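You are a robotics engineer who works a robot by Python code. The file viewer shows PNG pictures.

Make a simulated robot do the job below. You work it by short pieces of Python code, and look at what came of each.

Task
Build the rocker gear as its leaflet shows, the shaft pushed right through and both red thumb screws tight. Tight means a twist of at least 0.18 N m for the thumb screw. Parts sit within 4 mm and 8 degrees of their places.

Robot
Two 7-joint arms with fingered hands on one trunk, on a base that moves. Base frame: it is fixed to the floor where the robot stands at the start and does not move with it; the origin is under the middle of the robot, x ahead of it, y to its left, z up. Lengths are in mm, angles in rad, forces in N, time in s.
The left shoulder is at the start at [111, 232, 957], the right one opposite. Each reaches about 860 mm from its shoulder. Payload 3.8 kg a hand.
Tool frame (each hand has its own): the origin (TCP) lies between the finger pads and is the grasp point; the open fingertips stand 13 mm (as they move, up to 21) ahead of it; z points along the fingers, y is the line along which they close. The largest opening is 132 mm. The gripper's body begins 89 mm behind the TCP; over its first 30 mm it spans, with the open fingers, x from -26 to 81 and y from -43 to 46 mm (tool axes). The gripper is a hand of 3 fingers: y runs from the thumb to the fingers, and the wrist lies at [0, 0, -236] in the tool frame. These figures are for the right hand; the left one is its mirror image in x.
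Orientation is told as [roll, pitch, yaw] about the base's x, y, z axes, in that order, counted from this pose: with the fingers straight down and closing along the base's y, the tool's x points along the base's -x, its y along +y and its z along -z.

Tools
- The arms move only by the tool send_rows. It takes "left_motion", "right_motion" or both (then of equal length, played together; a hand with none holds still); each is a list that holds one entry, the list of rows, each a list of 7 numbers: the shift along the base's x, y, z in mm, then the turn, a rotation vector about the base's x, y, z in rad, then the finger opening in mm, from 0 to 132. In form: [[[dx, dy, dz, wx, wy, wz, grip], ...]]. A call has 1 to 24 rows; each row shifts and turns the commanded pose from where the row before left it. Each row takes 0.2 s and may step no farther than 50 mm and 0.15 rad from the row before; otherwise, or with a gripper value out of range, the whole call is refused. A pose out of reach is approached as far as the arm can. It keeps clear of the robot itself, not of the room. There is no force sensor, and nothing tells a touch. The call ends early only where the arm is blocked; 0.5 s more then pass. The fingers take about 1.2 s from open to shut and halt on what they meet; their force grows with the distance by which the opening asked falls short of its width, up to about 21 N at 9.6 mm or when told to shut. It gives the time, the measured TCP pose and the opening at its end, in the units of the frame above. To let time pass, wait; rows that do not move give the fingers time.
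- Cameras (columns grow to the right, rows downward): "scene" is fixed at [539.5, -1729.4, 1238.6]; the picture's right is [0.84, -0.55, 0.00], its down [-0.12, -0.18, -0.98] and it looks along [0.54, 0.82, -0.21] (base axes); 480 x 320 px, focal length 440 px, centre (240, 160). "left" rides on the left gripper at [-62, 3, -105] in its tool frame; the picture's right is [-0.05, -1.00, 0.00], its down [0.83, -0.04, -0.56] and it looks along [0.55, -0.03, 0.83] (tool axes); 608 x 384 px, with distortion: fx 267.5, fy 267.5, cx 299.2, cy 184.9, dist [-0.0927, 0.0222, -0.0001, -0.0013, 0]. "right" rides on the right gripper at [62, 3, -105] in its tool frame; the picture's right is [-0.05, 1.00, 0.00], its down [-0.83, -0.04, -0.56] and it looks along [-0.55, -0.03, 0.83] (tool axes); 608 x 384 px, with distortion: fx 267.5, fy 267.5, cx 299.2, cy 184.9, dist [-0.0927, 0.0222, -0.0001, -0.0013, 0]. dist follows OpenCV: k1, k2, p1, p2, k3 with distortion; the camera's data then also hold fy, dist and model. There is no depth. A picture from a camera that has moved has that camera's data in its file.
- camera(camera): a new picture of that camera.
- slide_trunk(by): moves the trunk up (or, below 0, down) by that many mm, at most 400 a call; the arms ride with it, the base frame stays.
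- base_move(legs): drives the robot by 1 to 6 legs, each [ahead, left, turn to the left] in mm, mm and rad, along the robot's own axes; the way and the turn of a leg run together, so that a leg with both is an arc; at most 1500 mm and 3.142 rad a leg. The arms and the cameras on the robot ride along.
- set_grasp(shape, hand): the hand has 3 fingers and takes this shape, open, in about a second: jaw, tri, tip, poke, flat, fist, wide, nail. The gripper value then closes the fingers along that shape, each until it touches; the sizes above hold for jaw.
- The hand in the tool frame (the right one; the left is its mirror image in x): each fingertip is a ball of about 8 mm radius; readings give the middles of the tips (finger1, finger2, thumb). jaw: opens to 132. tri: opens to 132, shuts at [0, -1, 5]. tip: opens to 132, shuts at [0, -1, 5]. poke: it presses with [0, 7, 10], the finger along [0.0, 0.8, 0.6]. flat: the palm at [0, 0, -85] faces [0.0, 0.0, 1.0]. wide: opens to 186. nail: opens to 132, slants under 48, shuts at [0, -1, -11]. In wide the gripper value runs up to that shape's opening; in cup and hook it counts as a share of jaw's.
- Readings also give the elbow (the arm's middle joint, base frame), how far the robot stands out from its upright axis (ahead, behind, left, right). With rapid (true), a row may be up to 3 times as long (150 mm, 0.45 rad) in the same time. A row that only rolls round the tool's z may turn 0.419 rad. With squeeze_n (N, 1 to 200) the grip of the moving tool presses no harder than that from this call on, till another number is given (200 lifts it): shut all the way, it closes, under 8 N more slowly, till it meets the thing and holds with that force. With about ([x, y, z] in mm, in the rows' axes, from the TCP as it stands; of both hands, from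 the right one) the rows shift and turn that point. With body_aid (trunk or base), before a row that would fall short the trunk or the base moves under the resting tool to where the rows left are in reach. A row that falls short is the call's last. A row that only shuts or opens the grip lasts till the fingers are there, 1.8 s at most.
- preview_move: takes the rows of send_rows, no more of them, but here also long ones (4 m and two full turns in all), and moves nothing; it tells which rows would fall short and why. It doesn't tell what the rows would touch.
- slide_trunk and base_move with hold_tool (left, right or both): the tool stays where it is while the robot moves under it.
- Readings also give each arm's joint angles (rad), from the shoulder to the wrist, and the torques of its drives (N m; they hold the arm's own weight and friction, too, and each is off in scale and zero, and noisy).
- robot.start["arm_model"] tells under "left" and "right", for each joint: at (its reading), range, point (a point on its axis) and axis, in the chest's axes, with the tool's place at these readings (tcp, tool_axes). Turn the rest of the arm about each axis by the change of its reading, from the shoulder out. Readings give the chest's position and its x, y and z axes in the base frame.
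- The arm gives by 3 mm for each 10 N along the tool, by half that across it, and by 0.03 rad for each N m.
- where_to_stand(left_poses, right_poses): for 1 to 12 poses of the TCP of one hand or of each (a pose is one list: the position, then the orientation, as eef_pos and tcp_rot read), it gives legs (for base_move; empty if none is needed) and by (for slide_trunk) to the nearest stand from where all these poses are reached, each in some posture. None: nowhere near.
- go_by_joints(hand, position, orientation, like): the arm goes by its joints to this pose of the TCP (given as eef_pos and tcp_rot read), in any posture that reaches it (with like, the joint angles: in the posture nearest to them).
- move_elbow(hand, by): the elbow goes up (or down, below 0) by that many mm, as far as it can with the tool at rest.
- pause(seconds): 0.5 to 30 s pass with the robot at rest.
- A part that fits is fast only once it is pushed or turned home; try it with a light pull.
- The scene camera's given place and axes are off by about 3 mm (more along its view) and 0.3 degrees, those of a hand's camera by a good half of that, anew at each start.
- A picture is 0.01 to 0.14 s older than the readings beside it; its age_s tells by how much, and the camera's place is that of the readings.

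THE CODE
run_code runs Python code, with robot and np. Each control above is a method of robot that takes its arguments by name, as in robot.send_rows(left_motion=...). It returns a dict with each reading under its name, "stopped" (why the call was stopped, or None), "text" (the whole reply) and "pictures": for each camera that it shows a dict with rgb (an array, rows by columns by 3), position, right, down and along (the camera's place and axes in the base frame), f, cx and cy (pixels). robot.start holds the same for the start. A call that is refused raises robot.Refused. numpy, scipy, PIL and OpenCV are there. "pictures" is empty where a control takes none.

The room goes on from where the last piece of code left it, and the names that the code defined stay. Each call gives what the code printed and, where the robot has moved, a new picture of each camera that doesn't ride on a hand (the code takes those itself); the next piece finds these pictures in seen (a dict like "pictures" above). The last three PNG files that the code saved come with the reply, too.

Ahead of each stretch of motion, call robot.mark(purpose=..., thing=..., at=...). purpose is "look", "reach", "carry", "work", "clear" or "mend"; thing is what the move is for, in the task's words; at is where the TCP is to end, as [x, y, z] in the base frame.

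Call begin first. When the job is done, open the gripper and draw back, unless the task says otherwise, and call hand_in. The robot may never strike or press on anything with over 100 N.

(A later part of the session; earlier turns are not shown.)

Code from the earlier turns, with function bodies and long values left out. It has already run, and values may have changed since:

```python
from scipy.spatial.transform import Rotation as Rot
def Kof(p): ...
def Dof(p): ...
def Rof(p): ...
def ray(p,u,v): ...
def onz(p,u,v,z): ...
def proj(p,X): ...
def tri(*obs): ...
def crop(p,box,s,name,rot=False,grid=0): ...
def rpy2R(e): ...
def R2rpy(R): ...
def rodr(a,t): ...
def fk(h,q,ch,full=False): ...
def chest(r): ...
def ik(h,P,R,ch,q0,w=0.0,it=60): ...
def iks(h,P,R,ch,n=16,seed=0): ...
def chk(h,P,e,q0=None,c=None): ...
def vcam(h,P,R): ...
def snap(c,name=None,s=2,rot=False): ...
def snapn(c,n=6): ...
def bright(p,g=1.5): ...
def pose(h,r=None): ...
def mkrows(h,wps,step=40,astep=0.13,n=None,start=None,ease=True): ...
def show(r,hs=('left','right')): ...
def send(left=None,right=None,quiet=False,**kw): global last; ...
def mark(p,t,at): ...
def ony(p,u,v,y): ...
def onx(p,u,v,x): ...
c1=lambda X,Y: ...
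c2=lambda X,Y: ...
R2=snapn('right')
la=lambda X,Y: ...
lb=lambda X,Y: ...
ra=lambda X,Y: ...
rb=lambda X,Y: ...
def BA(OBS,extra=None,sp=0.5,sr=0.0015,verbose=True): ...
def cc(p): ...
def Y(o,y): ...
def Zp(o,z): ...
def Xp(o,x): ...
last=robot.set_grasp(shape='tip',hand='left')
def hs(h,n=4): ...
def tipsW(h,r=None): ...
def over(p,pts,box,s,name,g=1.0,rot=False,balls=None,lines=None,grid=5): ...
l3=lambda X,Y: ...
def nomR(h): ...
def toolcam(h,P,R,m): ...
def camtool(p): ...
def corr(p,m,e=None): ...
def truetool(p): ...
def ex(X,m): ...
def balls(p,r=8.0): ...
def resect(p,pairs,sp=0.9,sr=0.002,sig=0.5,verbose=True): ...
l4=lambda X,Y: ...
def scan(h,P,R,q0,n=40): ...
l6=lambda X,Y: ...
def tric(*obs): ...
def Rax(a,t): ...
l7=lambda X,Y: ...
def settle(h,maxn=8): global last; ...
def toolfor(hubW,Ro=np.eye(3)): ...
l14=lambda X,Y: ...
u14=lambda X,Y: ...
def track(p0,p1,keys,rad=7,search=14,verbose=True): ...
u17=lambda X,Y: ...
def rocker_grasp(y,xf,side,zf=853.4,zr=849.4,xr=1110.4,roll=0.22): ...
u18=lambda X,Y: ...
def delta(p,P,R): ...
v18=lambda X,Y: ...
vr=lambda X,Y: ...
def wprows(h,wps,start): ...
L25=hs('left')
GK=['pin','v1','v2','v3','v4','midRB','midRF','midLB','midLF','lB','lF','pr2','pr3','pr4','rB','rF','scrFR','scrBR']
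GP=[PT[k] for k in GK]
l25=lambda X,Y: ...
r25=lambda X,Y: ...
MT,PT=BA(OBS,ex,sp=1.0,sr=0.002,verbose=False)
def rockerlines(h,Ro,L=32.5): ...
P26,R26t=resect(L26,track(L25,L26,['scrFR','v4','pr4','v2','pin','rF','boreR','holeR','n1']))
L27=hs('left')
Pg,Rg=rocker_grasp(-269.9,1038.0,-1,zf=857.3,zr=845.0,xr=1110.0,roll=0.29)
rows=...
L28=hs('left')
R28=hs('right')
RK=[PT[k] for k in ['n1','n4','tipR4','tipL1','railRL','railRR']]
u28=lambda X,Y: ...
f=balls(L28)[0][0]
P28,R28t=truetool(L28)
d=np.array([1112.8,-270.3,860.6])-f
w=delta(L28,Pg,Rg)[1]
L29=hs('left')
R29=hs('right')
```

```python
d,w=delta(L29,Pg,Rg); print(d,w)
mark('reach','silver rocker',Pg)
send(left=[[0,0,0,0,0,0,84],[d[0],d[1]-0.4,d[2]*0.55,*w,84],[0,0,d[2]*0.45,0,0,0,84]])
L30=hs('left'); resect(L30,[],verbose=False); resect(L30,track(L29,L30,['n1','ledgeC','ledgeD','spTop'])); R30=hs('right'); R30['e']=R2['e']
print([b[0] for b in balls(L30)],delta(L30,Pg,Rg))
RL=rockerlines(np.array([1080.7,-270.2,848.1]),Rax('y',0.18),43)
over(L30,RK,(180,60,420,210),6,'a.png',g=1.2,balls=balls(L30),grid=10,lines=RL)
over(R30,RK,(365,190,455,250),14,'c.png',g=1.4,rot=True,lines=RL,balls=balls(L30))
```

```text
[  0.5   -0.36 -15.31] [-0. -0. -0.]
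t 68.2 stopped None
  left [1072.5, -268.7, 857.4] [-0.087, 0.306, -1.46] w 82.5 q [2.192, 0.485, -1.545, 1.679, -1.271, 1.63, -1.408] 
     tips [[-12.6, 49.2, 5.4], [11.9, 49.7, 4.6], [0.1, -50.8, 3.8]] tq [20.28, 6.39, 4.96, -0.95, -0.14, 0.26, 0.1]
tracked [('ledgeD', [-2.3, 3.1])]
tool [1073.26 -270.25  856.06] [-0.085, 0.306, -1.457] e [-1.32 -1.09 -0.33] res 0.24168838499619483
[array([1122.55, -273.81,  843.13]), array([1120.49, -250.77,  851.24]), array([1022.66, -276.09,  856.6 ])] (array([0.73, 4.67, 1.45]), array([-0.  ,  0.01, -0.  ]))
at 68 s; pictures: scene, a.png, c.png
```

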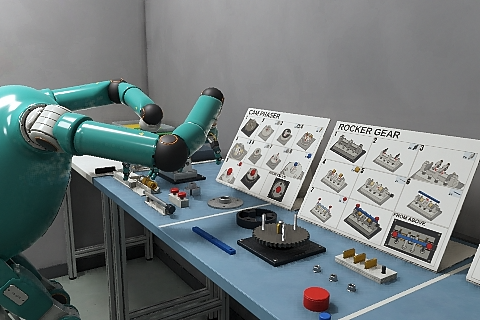

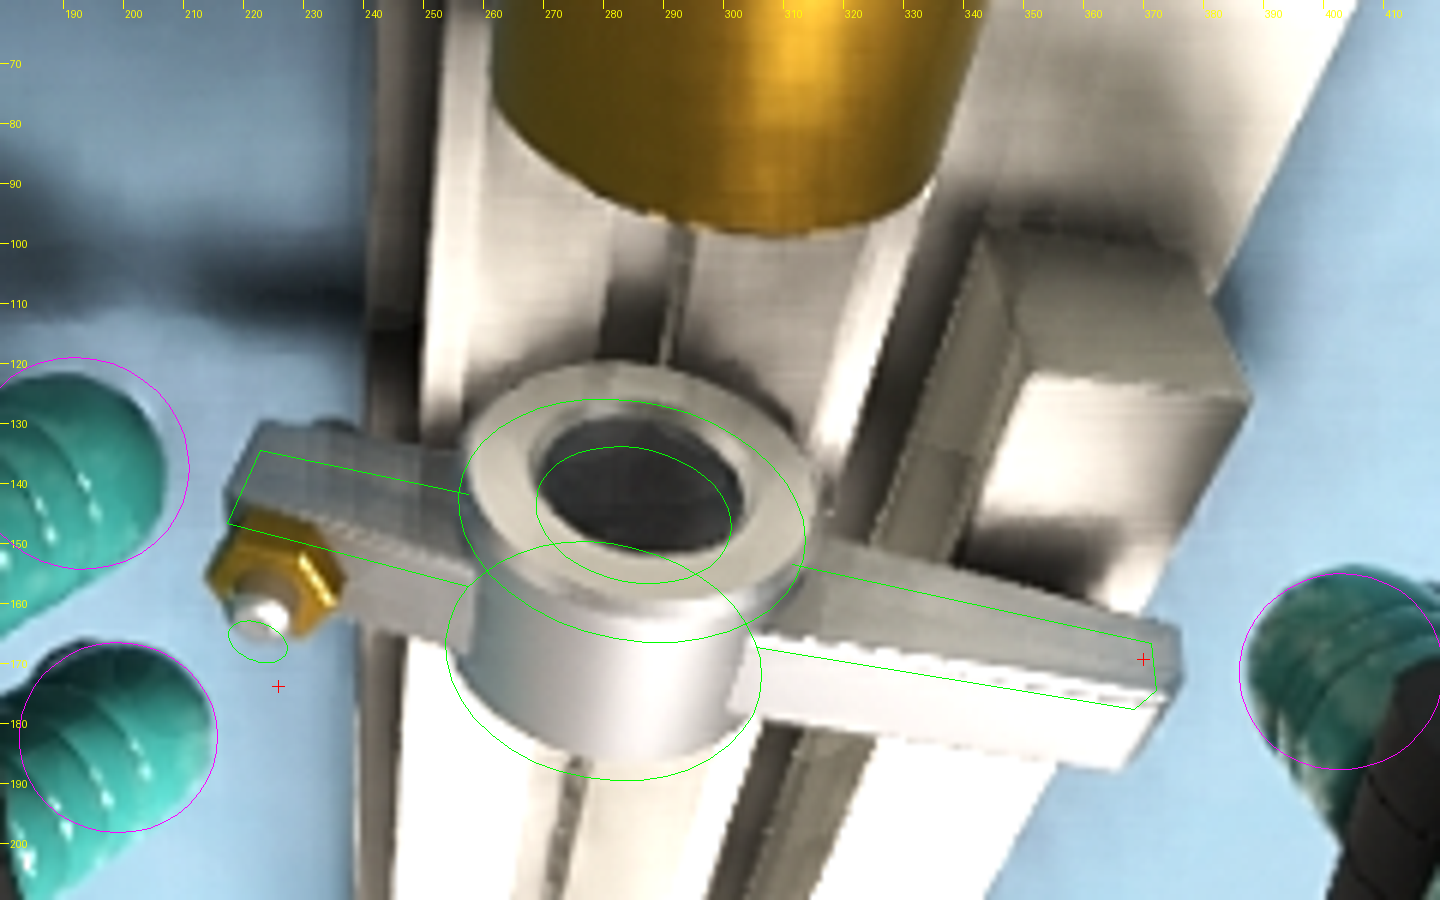

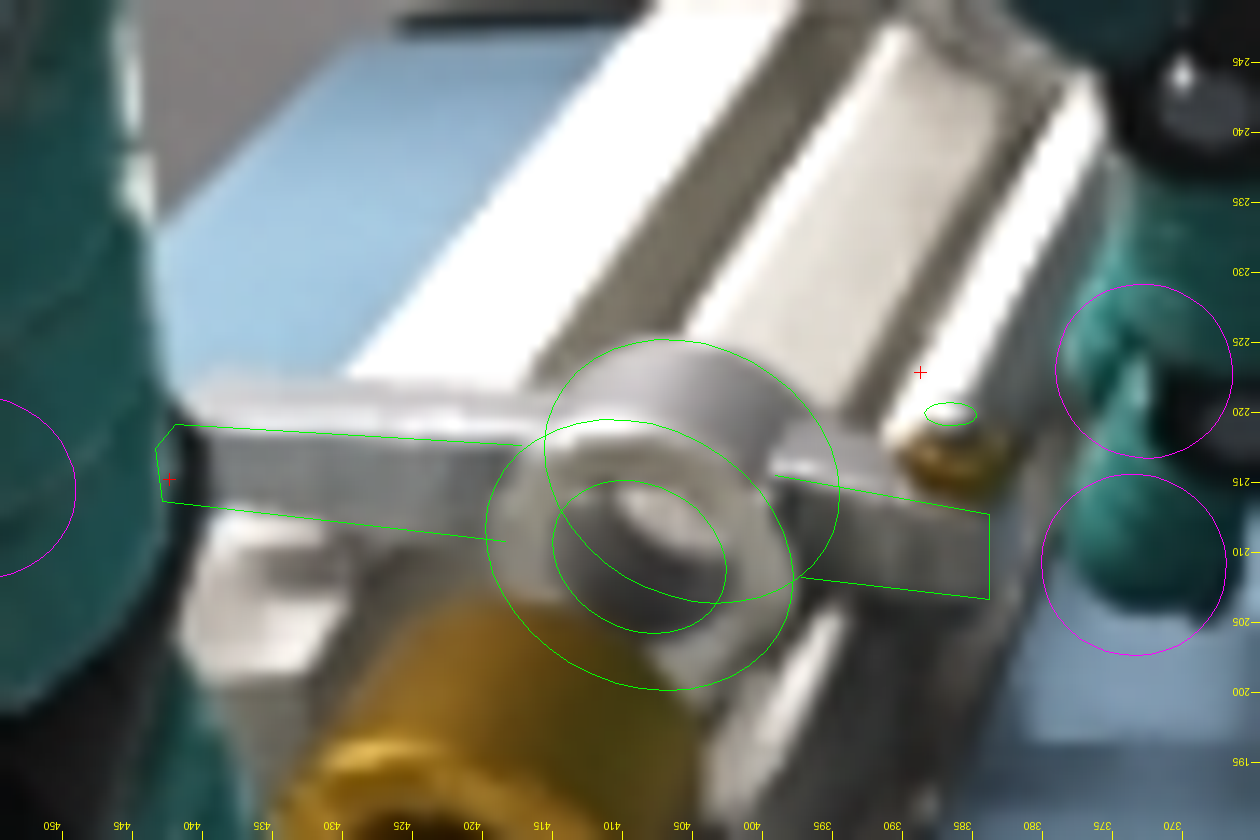

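```python
u30=lambda X,Y:(180+X/6,60+Y/6)
hS=np.array([1080.7,-270.2,848.1]); RS=Rax('y',0.18); M=lambda v:hS+RS@np.array(v)
resect(L30,[(M([25.2,0,13.2]),u30(262,615)),(M([29.5,-4.3,-2.2]),u30(261,423)),(M([0,-7.6,0]),u30(638,485)),(M([-43.3,-4.3,-2.2]),u30(1172,624)),(PT['ledgeC'],u30(1251,399))])
print([b[0] for b in balls(L30)],delta(L30,Pg,Rg))
over(R30,RK,(365,190,455,250),14,'c.png',g=1.4,rot=True,lines=RL,balls=balls(L30))
```

```text
tool [1073.41 -267.76  856.57] [-0.086, 0.306, -1.458] e [-1.17  1.4   0.19] res 0.9817220645963403
[array([1122.68, -271.38,  843.62]), array([1120.65, -248.33,  851.72]), array([1022.8 , -273.55,  857.15])] (array([0.58, 2.18, 0.93]), array([-0.  ,  0.01, -0.  ]))
at 68 s; pictures: c.png
```

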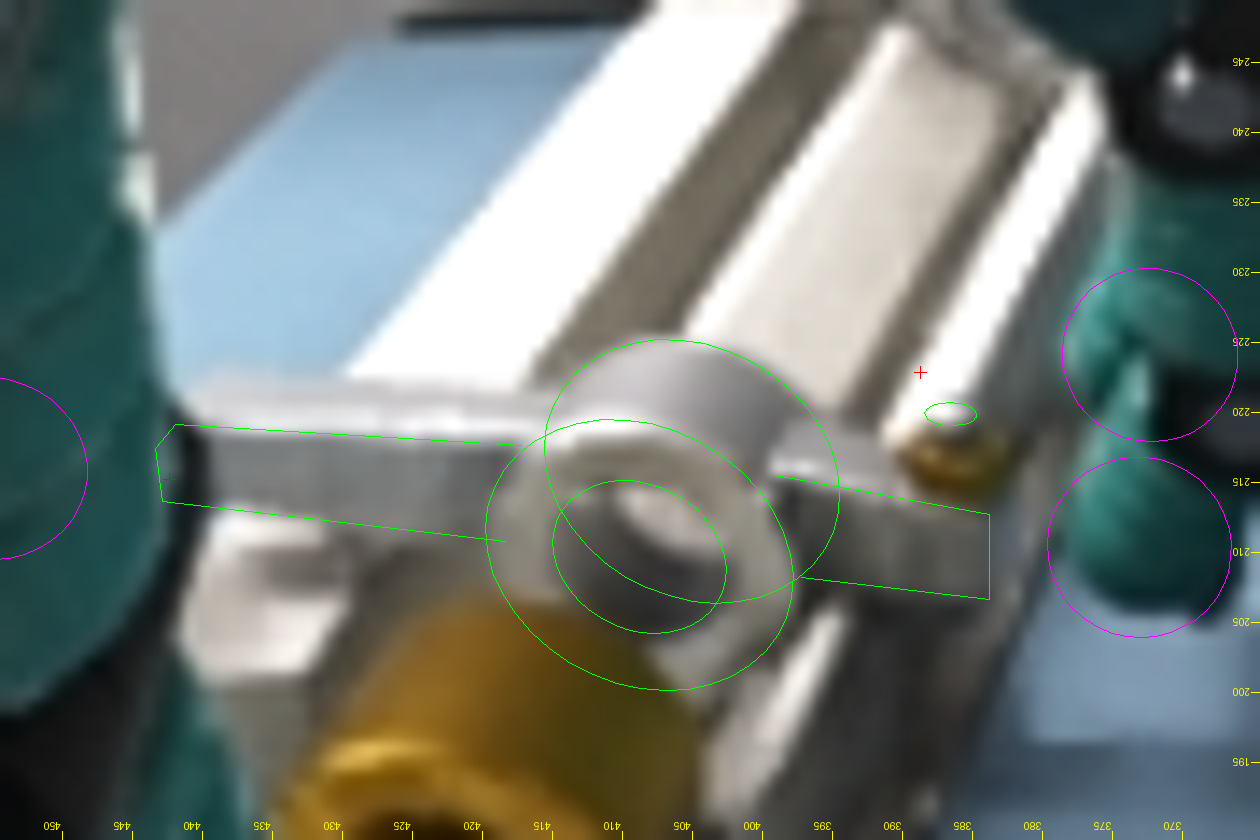

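```python
send(left=[[0.4,2.0,0.6,0,0,0,79]],quiet=True)
L31=hs('left'); resect(L31,[],verbose=False)
FS=[M([25.2,0,13.2]),M([29.5,-4.3,-2.2]),M([0,-7.6,0]),M([-43.3,-4.3,-2.2]),PT['ledgeC'],M([-11,-4.3,7.6]),M([11,4.3,7.6])]
resect(L31,track(L30,L31,FS)); print([b[0] for b in balls(L31)],delta(L31,Pg,Rg))
over(L31,RK,(180,60,420,210),6,'a.png',g=1.2,balls=balls(L31),grid=10,lines=RL)
```

```text
tracked [('*', [0.2, -1.8]), ('*', [0.2, -1.0]), ('*', [1.5, -1.6]), ('*', [0.4, -0.7]), ('*', [0.4, -1.3]), ('*', [-0.1, -1.5])]
tool [1074.69 -265.68  857.73] [-0.087, 0.307, -1.457] e [0.04 0.51 0.81] res 1.0418244676258723
[array([1122.74, -268.73,  845.52]), array([1119.25, -246.42,  852.45]), array([1029.21, -270.76,  857.97])] (array([-0.7 ,  0.1 , -0.22]), array([-0.  ,  0.01, -0.01]))
at 69 s; pictures: scene, a.png
```

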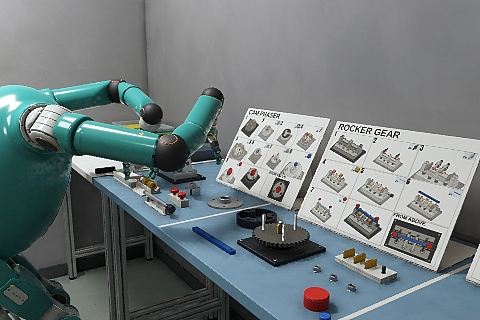

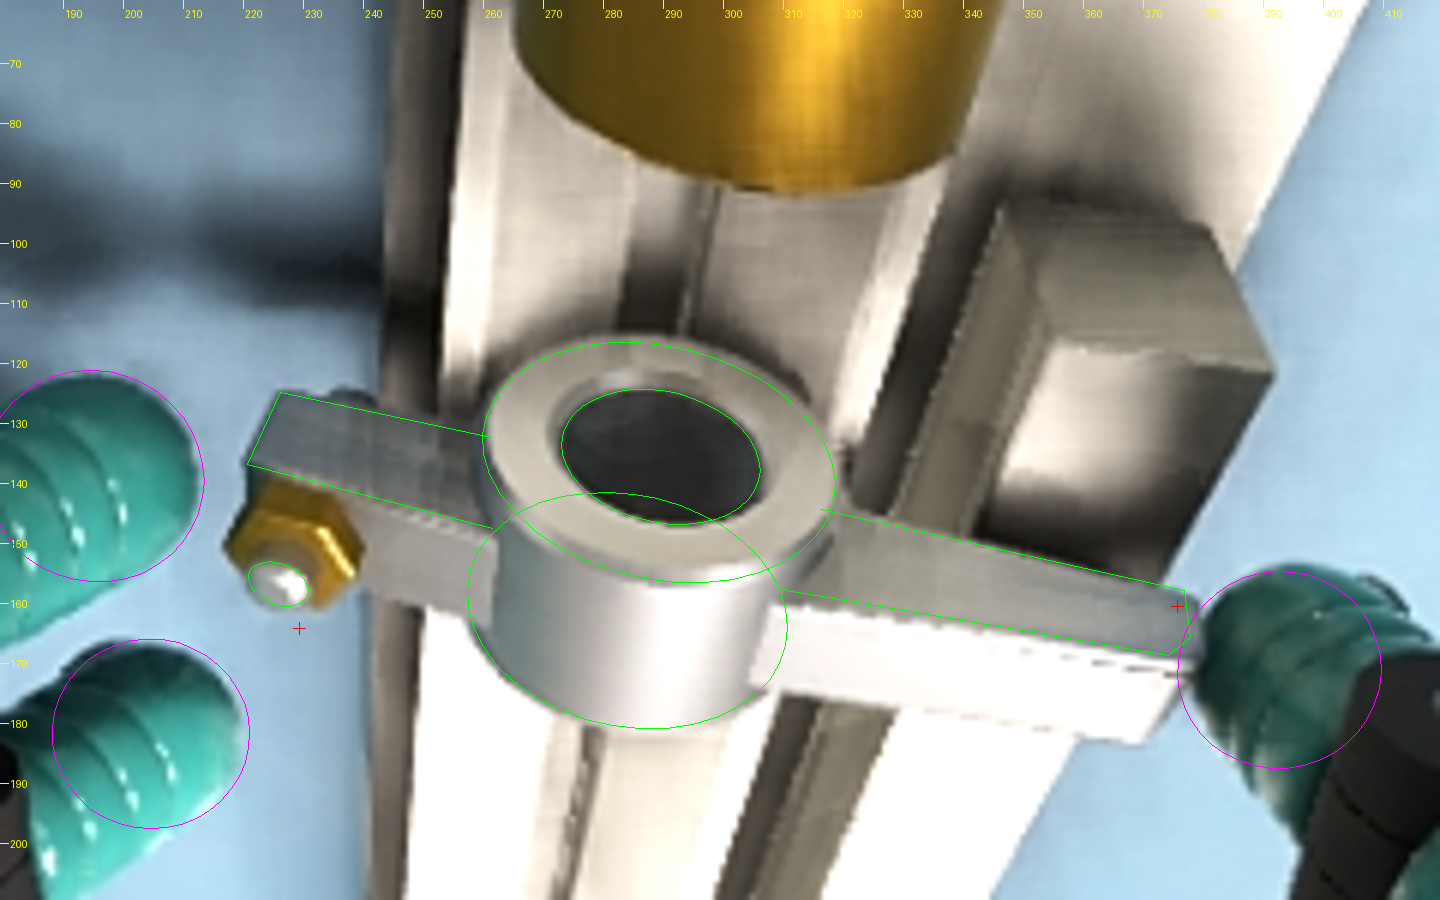

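```python
send(left=[[0,0,0,0,0,0,0]],squeeze_n=10,quiet=True); settle('left')
L32=hs('left'); resect(L32,[],verbose=False); resect(L32,track(L31,L32,[PT['ledgeC'],PT['ledgeD'],'n1','spTop']))
t=np.array(last['left_fingertips']); print('span',np.linalg.norm(t[0]-t[2]))
over(L32,RK,(180,60,420,210),6,'a.png',g=1.2,grid=10,lines=RL)
if np.linalg.norm(t[0]-t[2])<87.5 and np.linalg.norm(t[0]-t[2])>82:
    mark('carry','silver rocker',[1074,-266,900])
    send(left=[[0,0,4,0,0,0,0],[0,0,8,0,0,0,0],[0,0,14,0,0,0,0],[0,0,18,0,0,0,0]])
    L33=hs('left'); resect(L33,[])
    over(L33,RK,(180,60,420,210),6,'b.png',g=1.2,grid=10)
```

```text
70.3 64.9 [[-12.4, 45.2, 5.3], [11.9, 28.3, 4.7], [0.2, -45.6, 3.8]]
    70.9 60.2 [[-12.4, 45.2, 5.3], [12.3, 19.3, 5.2], [0.2, -45.6, 3.8]]
    71.5 55.3 [[-12.4, 45.2, 5.3], [12.6, 10.5, 5.7], [0.2, -45.6, 3.8]]
    72.0 50.7 [[-12.8, 42.7, 5.0], [11.6, 2.8, 2.9], [0.0, -42.4, 3.8]]
    72.6 49.2 [[-12.8, 42.7, 5.0], [11.4, 0.9, 3.5], [0.1, -41.3, 3.8]]
    73.1 49.2 [[-12.8, 42.7, 5.0], [11.4, 0.9, 3.5], [0.1, -41.3, 3.8]]
tracked [('*', [-0.9, -0.6]), ('*', [-1.0, -1.1]), ('n1', [-1.1, -0.1])]
tool [1073.9  -265.51  857.92] [-0.088, 0.306, -1.46] e [-0.93  0.19  0.26] res 0.27057209702962837
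span 84.99323502491242
t 74.4 stopped None
  left [1073.5, -263.7, 901.5] [-0.087, 0.306, -1.46] w 48.3 q [2.25, 0.527, -1.487, 1.688, -1.204, 1.7, -1.419] 
     tips [[-11.9, 44.0, 4.8], [12.1, 3.1, 4.4], [0.5, -40.8, 3.8]] tq [20.82, 6.38, 4.65, -1.44, 0.1, 0.48, 0.08]
tool [1074.56 -264.04  901.7 ] [-0.087, 0.306, -1.459] e [-0.44  0.14 -0.08] res 0
at 74 s; pictures: scene, a.png, b.png
```

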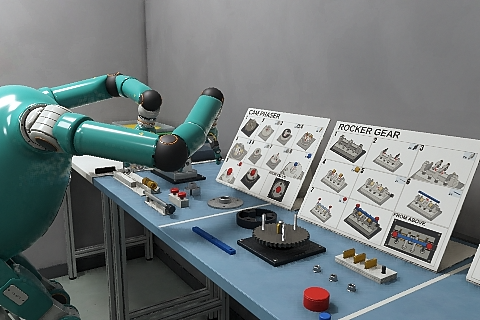

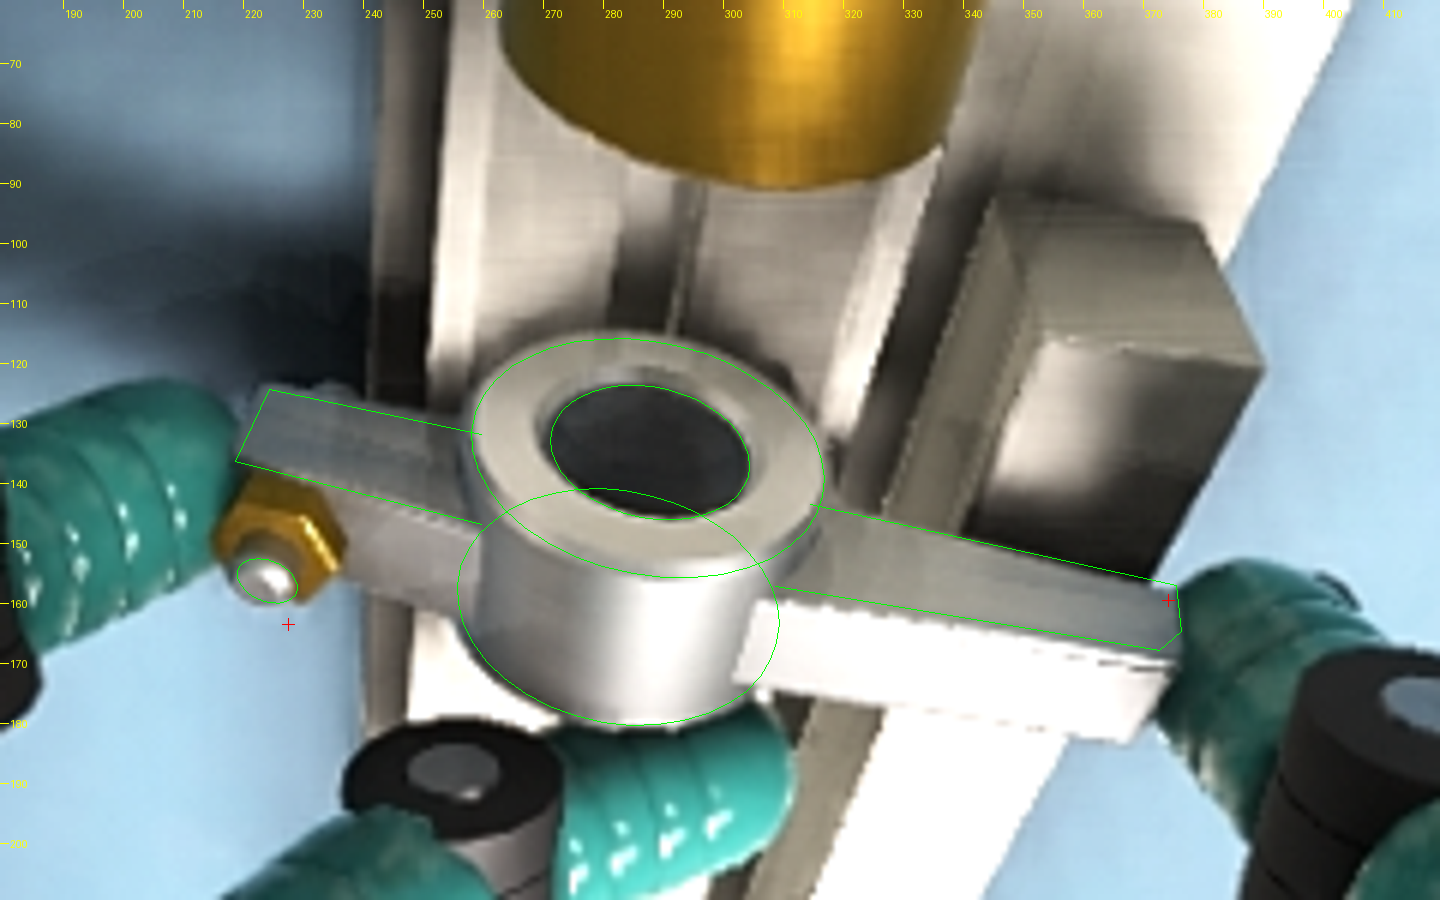

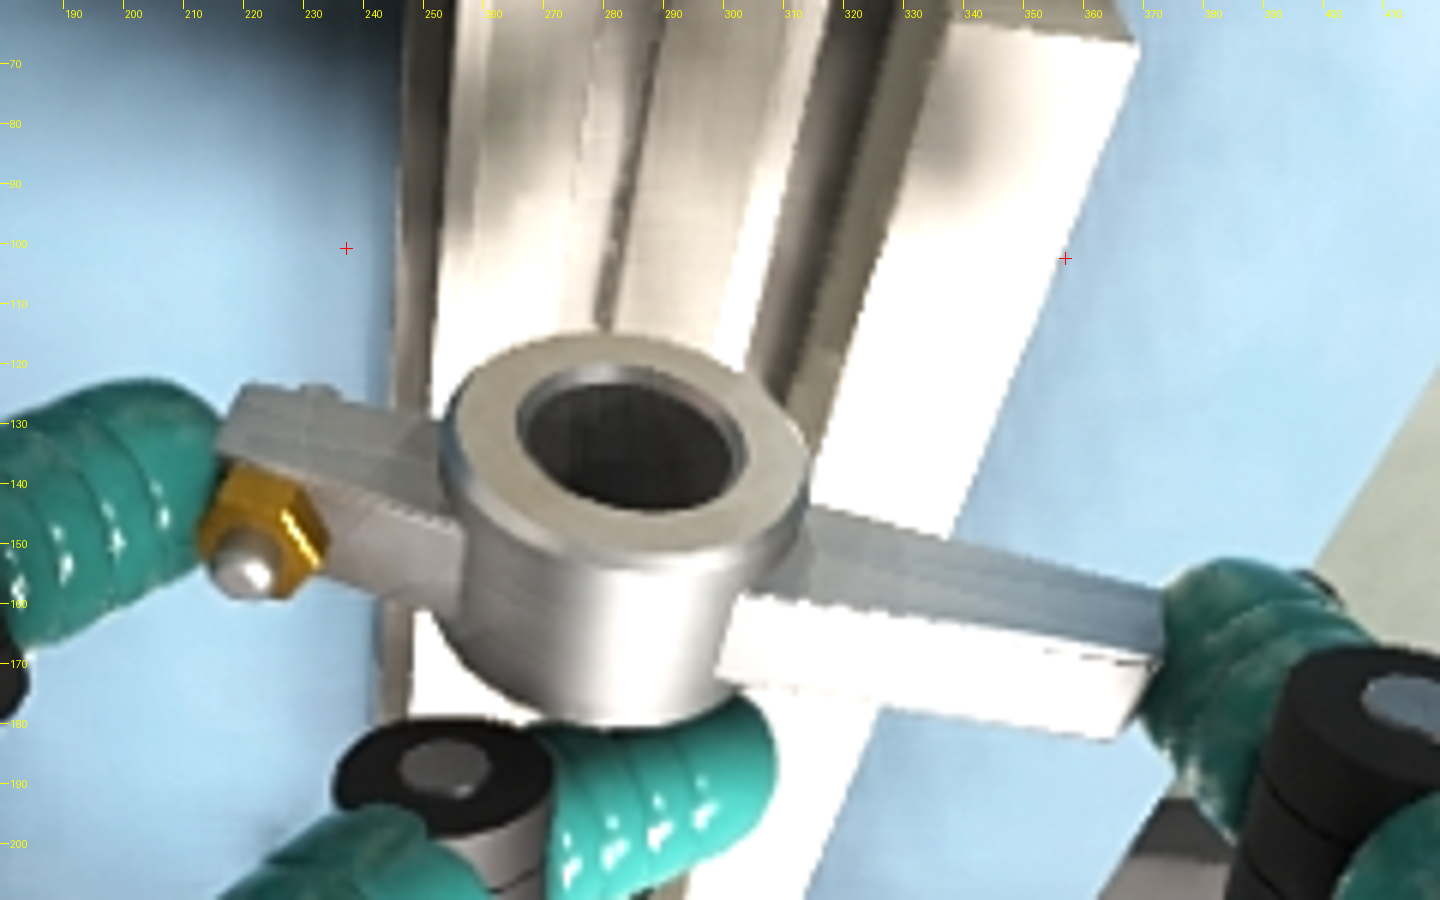

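```python
Pg,Rgr=truetool(L32); Robj=Rax('y',0.183); hub=np.array([1080.7+1.3,-270.3,848.2])
HT=Rgr.T@(hub-Pg); RT=Rgr.T@Robj
P,R=toolfor([1250.9,-181.5,908],Rax('y',0.01)); print(P,R2rpy(R))
rows=mkrows('left',[([1100,-250,935],None,0,28),([1205,-185,948],R,0,36),(P+[-3,0,22],R,0,25),(P,R,0,12)],start=truetool(L33))
mark('carry','silver rocker',toolfor([1250.9,-186,888.2])[0])
send(left=rows)
L34=hs('left'); resect(L34,[]); R34=hs('right'); R34['e']=R2['e']
GP=[PT[k] for k in GK+['holeR','boreR']]
P34,R34t=truetool(L34); h=P34+R34t@HT
over(L34,GP,(170,0,450,260),5.4,'a.png',g=1.0,grid=10,lines=rockerlines(h,R34t@RT,43))
over(R34,GP,(235,245,325,310),14,'c.png',g=1.5,rot=True,lines=rockerlines(h,R34t@RT,43))
```

```text
[1241.25 -176.71  916.18] [ 0.09  0.28 -1.41]
t 76.8 stopped None
  left [1241.7, -179.3, 917.0] [0.09, 0.288, -1.408] w 47.7 q [2.241, 0.668, -1.562, 1.372, -1.436, 1.703, -1.861] 
     tips [[-11.9, 44.0, 4.8], [12.4, 4.5, 5.4], [0.5, -40.8, 3.8]] tq [22.68, 6.23, 4.6, -1.48, -0.25, 0.22, 0.11]
tool [1242.6  -179.42  916.14] [0.091, 0.286, -1.409] e [-0.37  0.05  0.35] res 0
at 77 s; pictures: scene, a.png, c.png
```

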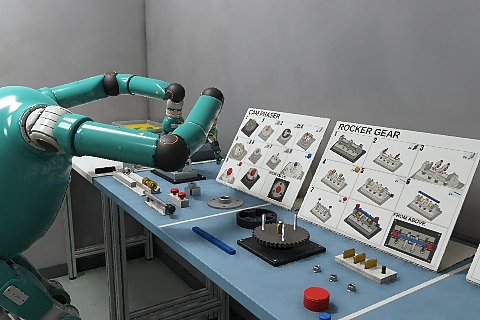

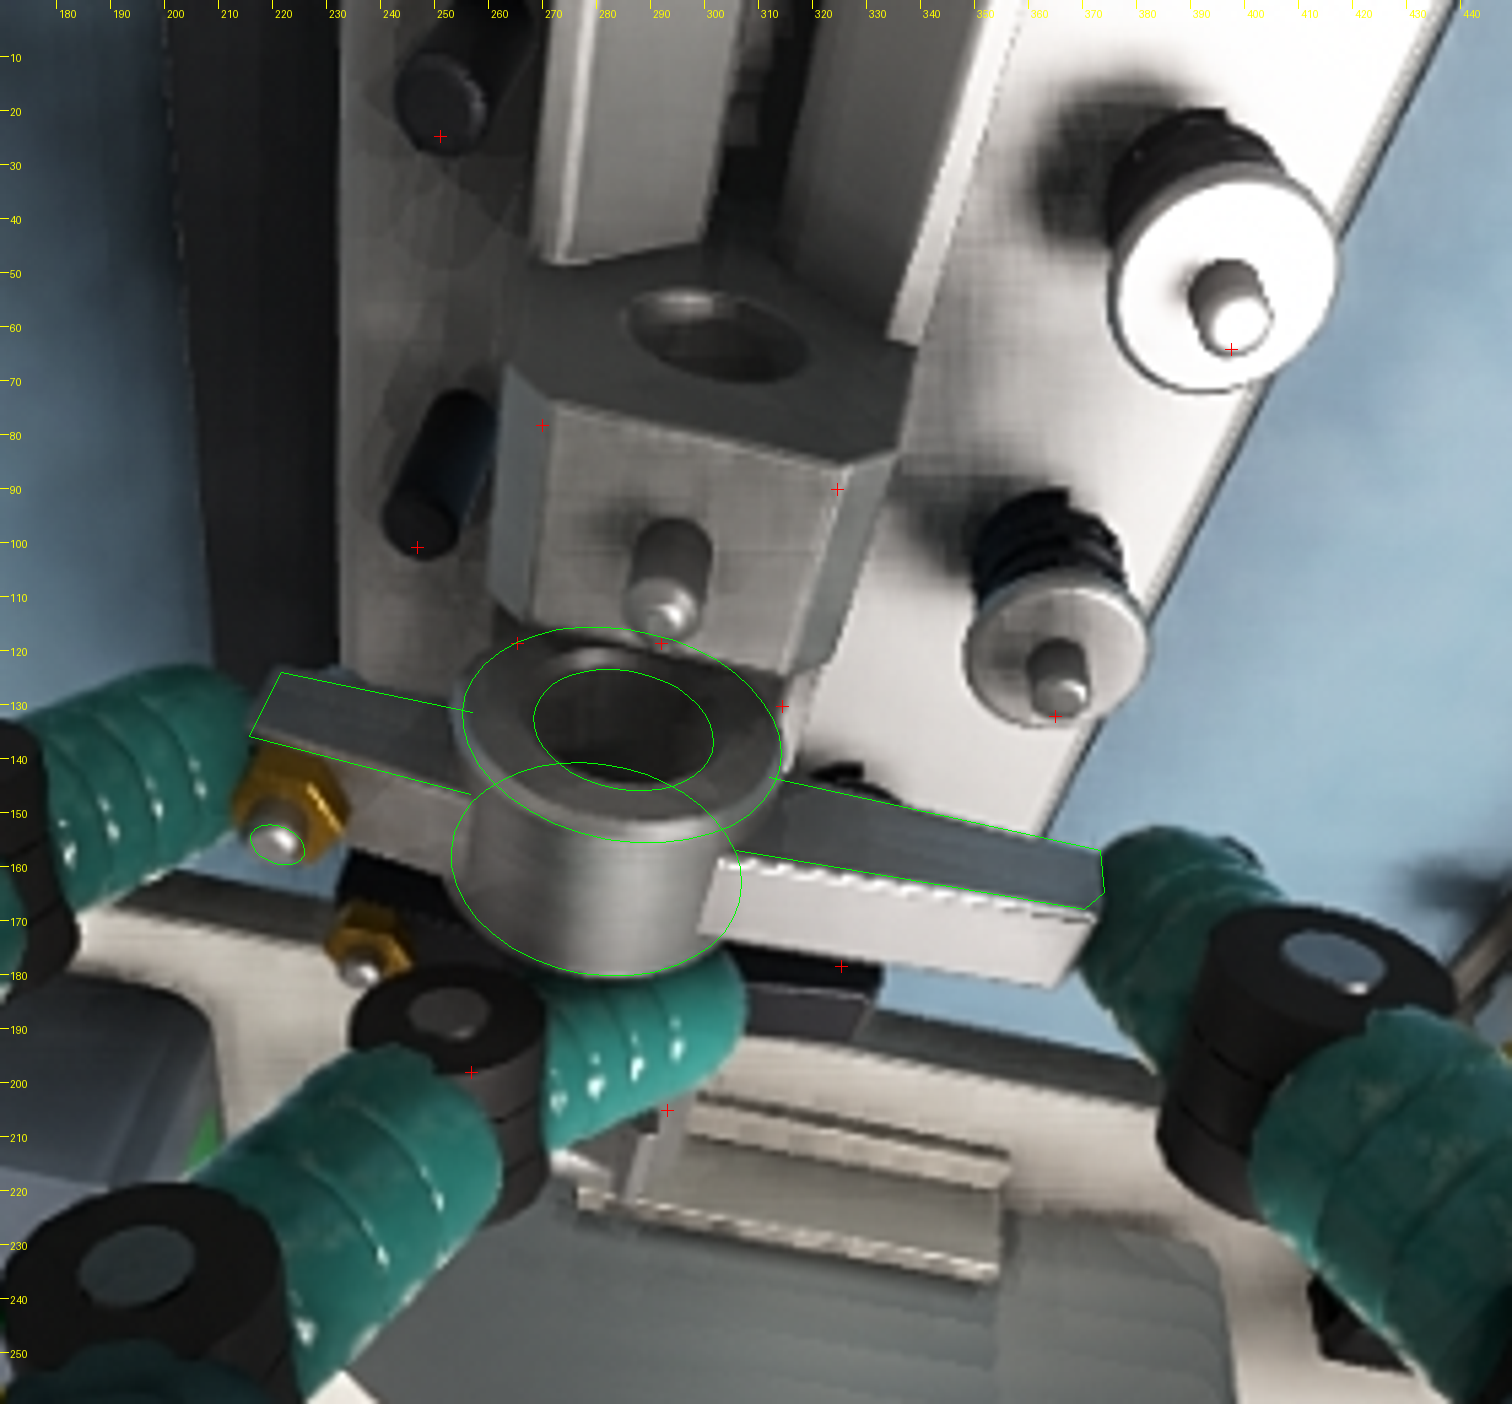

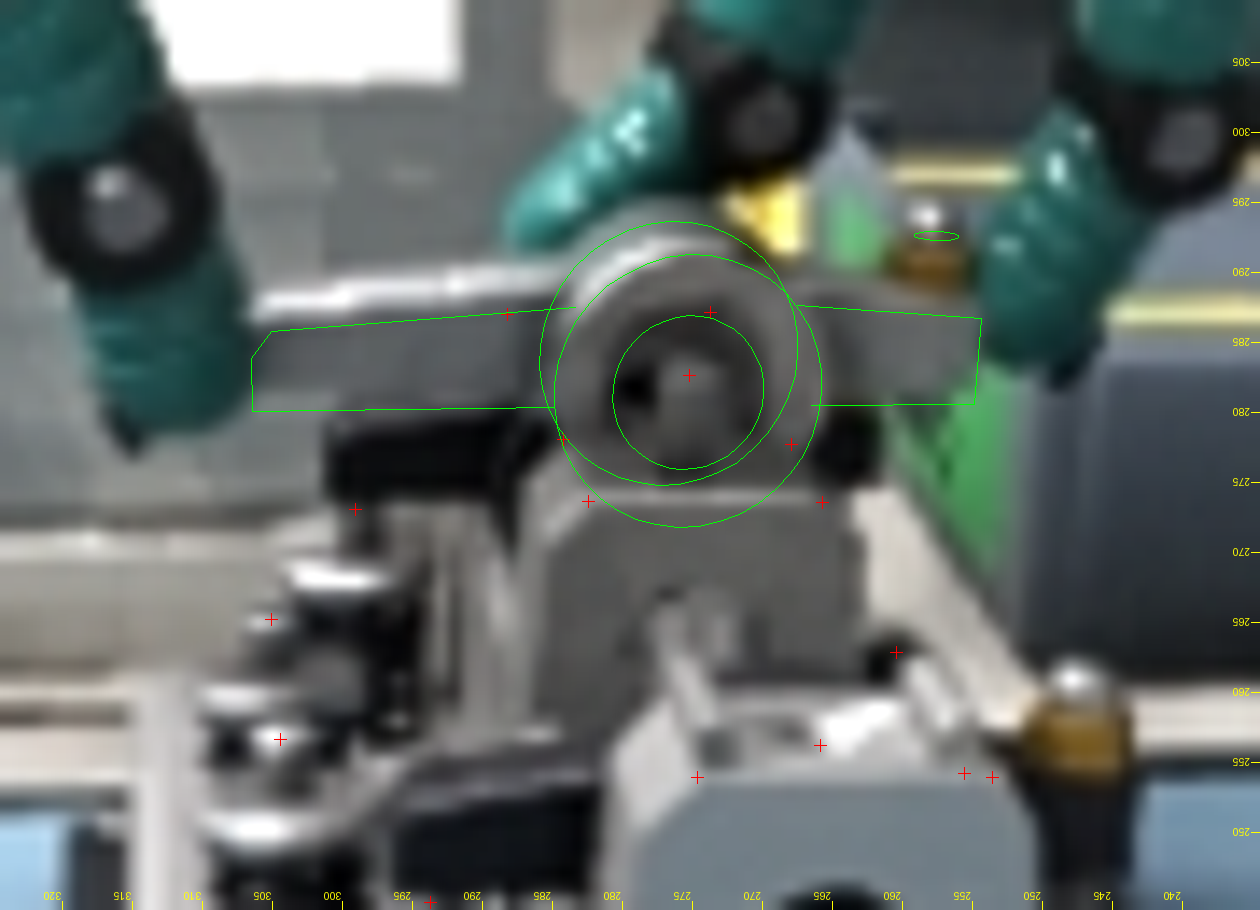

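```python
u34=lambda X,Y:(170+X/5.4,Y/5.4)
P34,R34t=resect(L34,[(PT['pr3'],u34(440,106)),(PT['v3'],u34(1238,320)),(PT['v2'],u34(1061,692)),(PT['pr2'],u34(420,524)),(PT['pin'],u34(663,614)),(PT['midRB'],u34(547,398)),(PT['midRF'],u34(843,465))])
h=P34+R34t@HT; print('hub',h,Rot.from_matrix(R34t@RT).as_rotvec())
print('screw',tric((L34,*u34(277,843)),(R34,235+(1260-928)/14,245+(910-218)/14)),h+R34t@RT@[25.2,0,13.2])
over(R34,GP,(235,245,325,310),14,'c.png',g=1.5,rot=True,lines=rockerlines(h,R34t@RT,43))
```

```text
tool [1242.46 -177.59  917.1 ] [0.091, 0.287, -1.41] e [-0.51  1.88  1.31] res 0.7386014410087967
hub [1252.1  -182.36  908.89] [ 0.    0.01 -0.  ]
screw (array([1277.01, -183.45,  922.7 ]), [0.2, 0.2]) [1277.44 -182.48  921.83]
at 77 s; pictures: c.png
```

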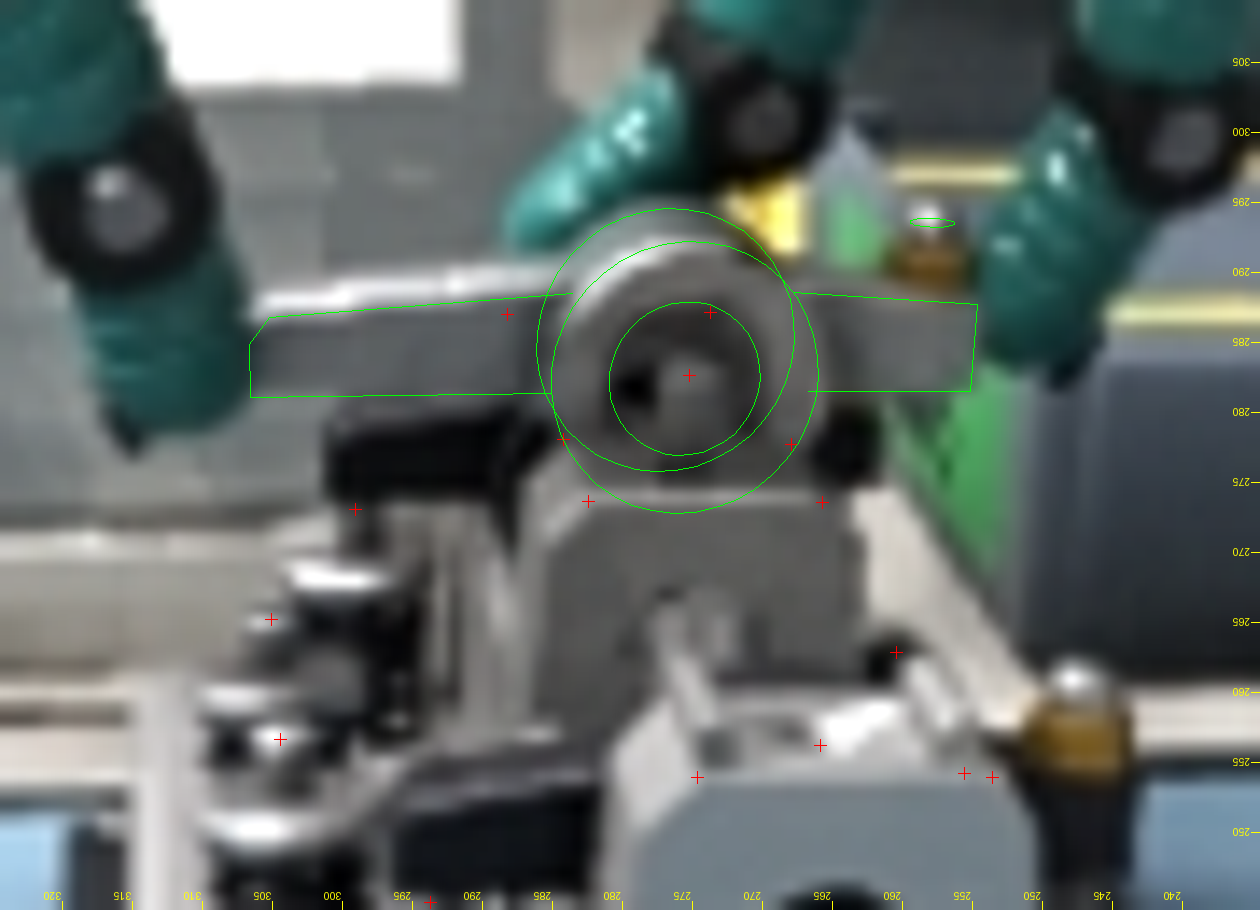

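```python
HT=HT+R34t.T@np.array([-0.2,-0.4,0.3])
mark('carry','silver rocker',P34+[-1,-3.3,-21])
send(left=[[-0.6,-1.3,-8,0,0,0,0],[-0.4,-1.0,-9,0,0,0,0],[0,-1,-4.0,0,0,0,0]])
L35=hs('left'); resect(L35,[],verbose=False); P35,R35t=resect(L35,track(L34,L35,['pr3','v3','v2','pr2','pin','midRB','midRF']))
h=P35+R35t@HT; print('hub',h,Rot.from_matrix(R35t@RT).as_rotvec())
R35=hs('right'); R35['e']=R2['e']
over(L35,GP,(170,0,450,260),5.4,'a.png',g=1.0,grid=10,lines=rockerlines(h,R35t@RT,43))
over(R35,GP,(235,245,325,310),14,'c.png',g=1.5,rot=True,lines=rockerlines(h,R35t@RT,43))
```

```text
t 77.7 stopped None
  left [1240.4, -180.3, 897.7] [0.091, 0.287, -1.408] w 47.7 q [2.211, 0.658, -1.573, 1.382, -1.457, 1.676, -1.841] 
     tips [[-11.9, 44.0, 4.8], [12.4, 4.5, 5.4], [0.5, -40.8, 3.8]] tq [23.08, 5.73, 4.28, -0.99, -0.24, 0.15, 0.1]
tracked [('pr3', [1.0, -4.0]), ('v3', [1.8, -3.5]), ('midRB', [1.7, -4.2]), ('midRF', [0.4, -4.3])]
tool [1241.46 -179.4   897.18] [0.089, 0.286, -1.408] e [-0.26  1.31  1.42] res 0.8597566592974317
hub [1250.9  -184.58  889.28] [ 0.    0.01 -0.  ]
at 78 s; pictures: scene, a.png, c.png
```

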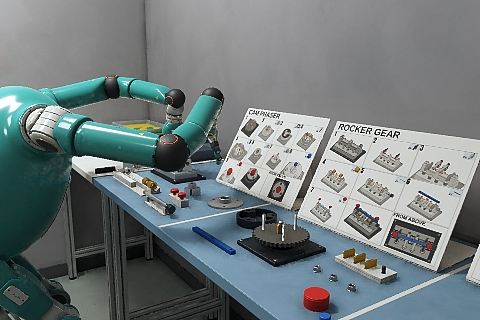

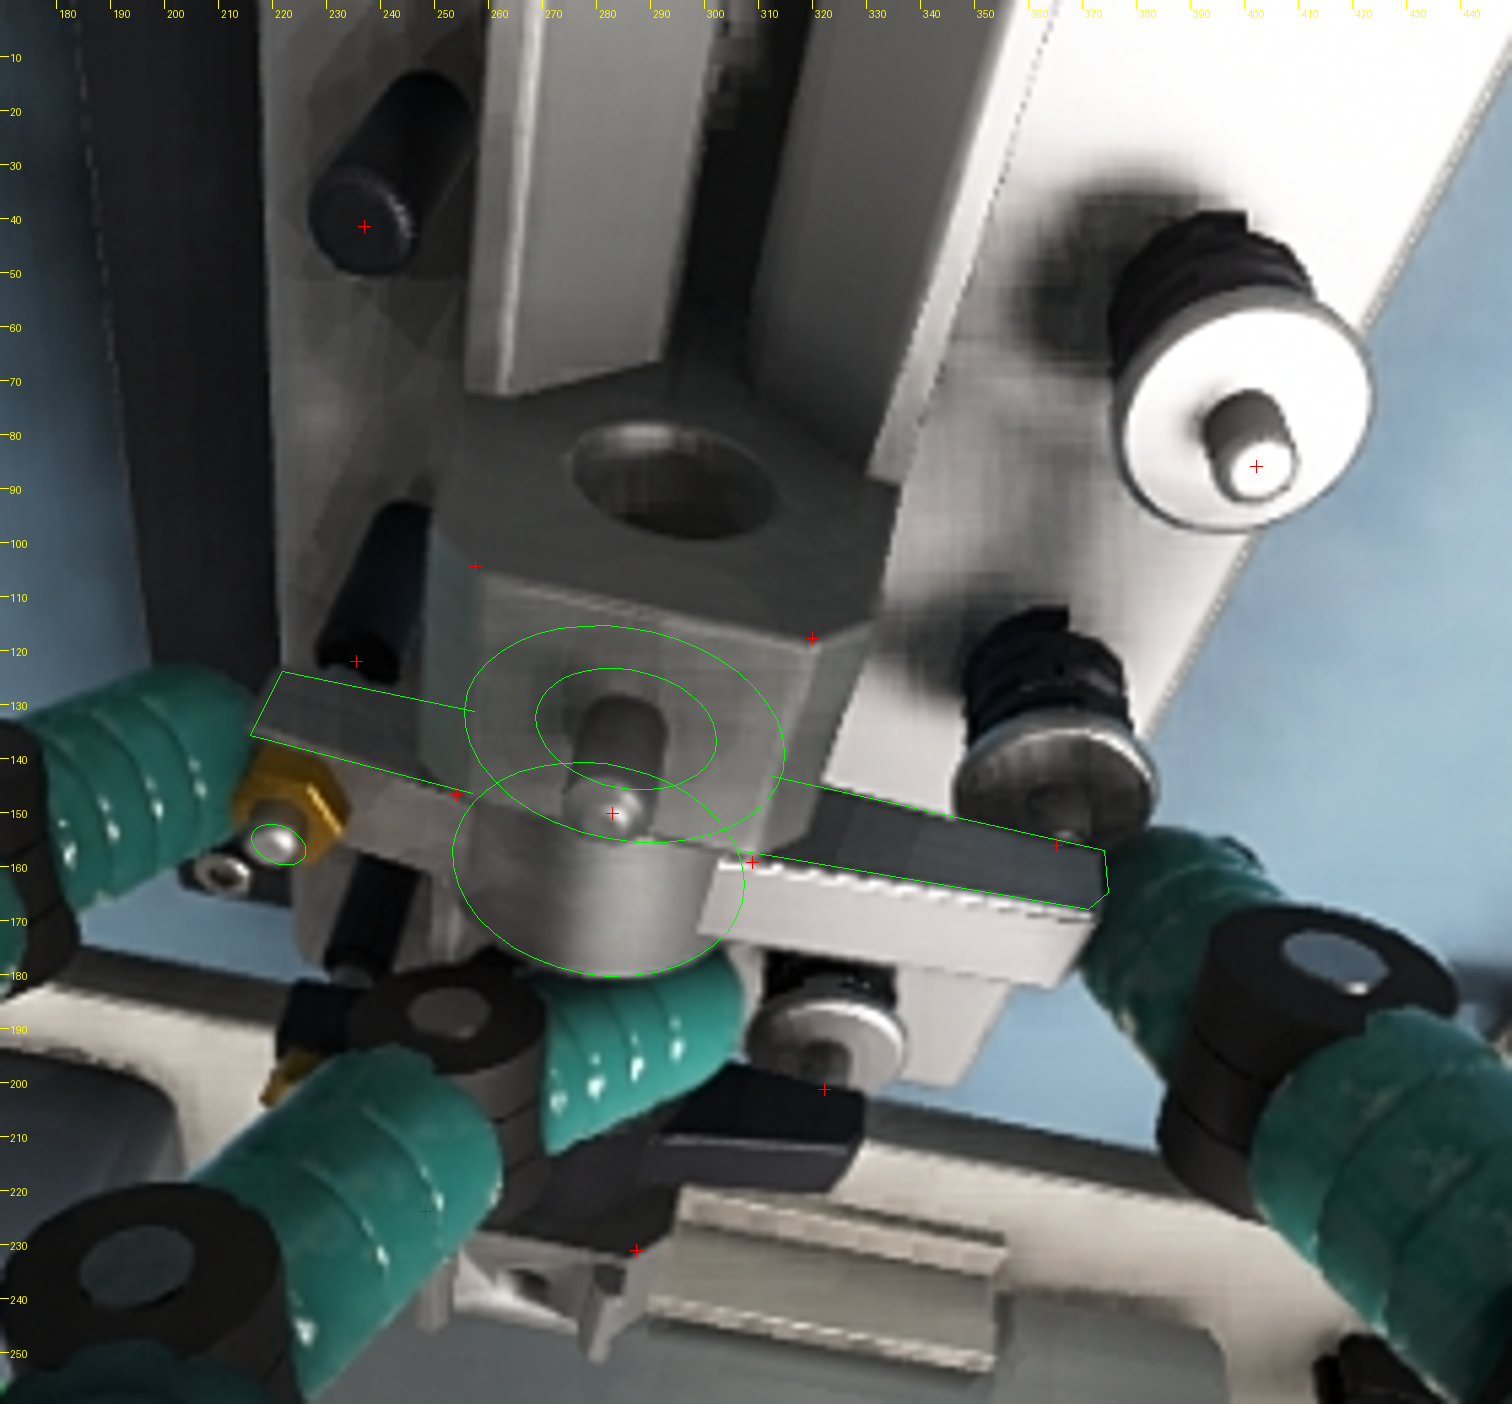

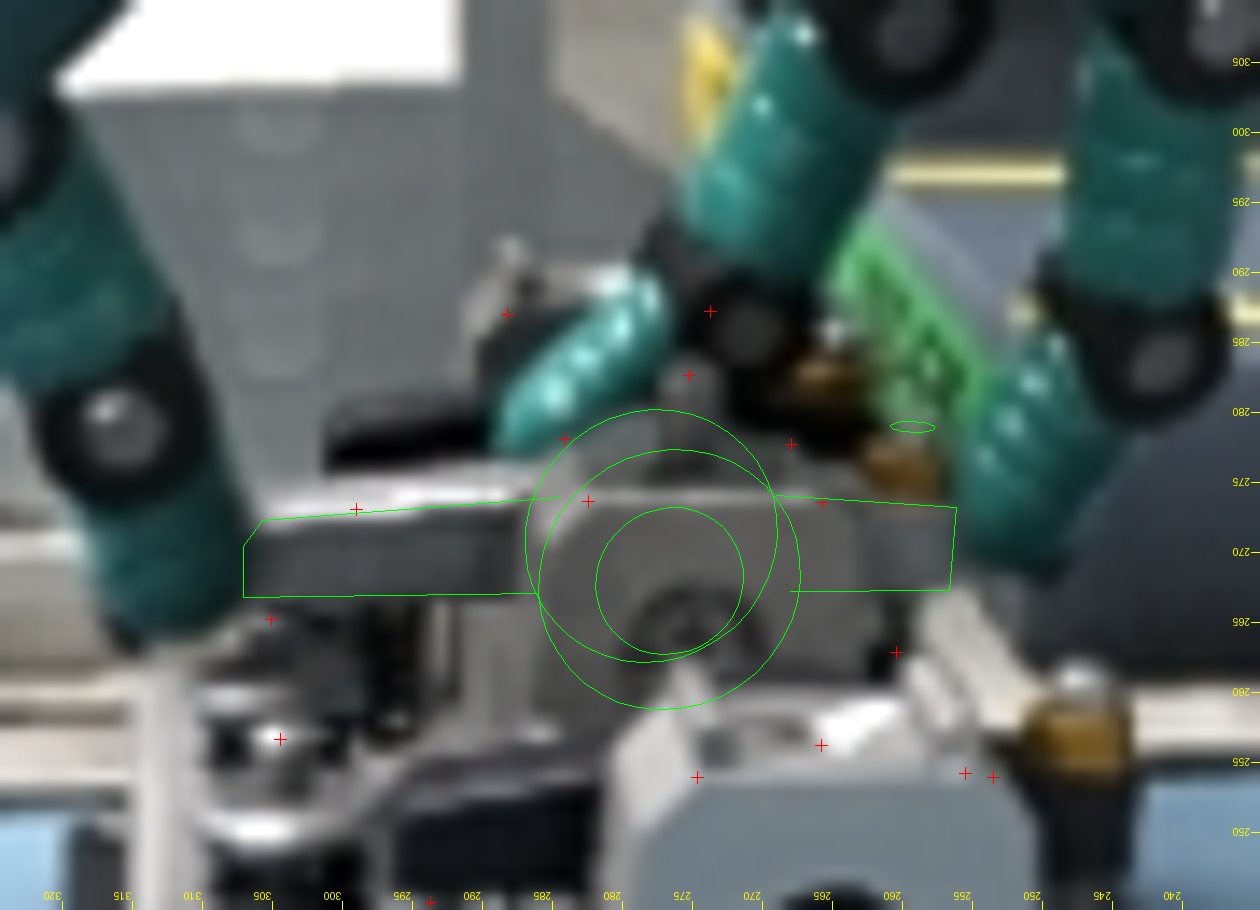

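```python
send(left=[[0,-1.8,-1.2,0,0,0,0]],quiet=True)
L36=hs('left'); resect(L36,[],verbose=False); P36,R36t=resect(L36,track(L35,L36,['pr3','v3','scrBL','pin','midRB','midRF','lF']))
h=P36+R36t@HT; print('hub',h,Rot.from_matrix(R36t@RT).as_rotvec())
if -187.5<h[1]<-185.4 and h[2]<889.2:
    mark('clear','silver rocker',P36+[-5,2,42])
    send(left=[[0,0,0,0,0,0,84],[0,0.5,6,0,0,0,84],[-1,1,16,0,0,0,84],[-4,1,20,0,0,0,84]],quiet=True)
    L37=hs('left'); resect(L37,[],verbose=False); resect(L37,track(L34,L37,['pr3','v3','pin','midRB','midRF']))
    over(L37,GP,(190,0,420,230),6,'a.png',g=1.2,lines=rockerlines(np.array([1250.8,-186.2,888.2]),np.eye(3),43)+rockerlines(np.array([1250.8,-142.4,888.2]),np.eye(3)))
```

```text
tracked [('pr3', [-0.1, -3.9]), ('v3', [-0.2, -3.2]), ('scrBL', [-0.6, -1.9]), ('pin', [0.3, -4.0]), ('midRB', [-0.0, -3.9]), ('midRF', [0.6, -3.9]), ('lF', [-0.3, -2.3])]
tool [1241.   -180.75  896.09] [0.09, 0.287, -1.41] e [-0.53  0.99  1.27] res 0.441164607419978
hub [1250.43 -185.92  888.17] [ 0.    0.01 -0.  ]
tracked [('v3', [1.2, -2.7]), ('pin', [1.0, -2.2]), ('midRB', [1.1, -2.8]), ('midRF', [1.0, -2.7])]
tool [1234.12 -178.24  936.3 ] [0.091, 0.285, -1.409] e [-0.39  1.15  0.64] res 0.28699303735066906
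at 80 s; pictures: scene, a.png
```

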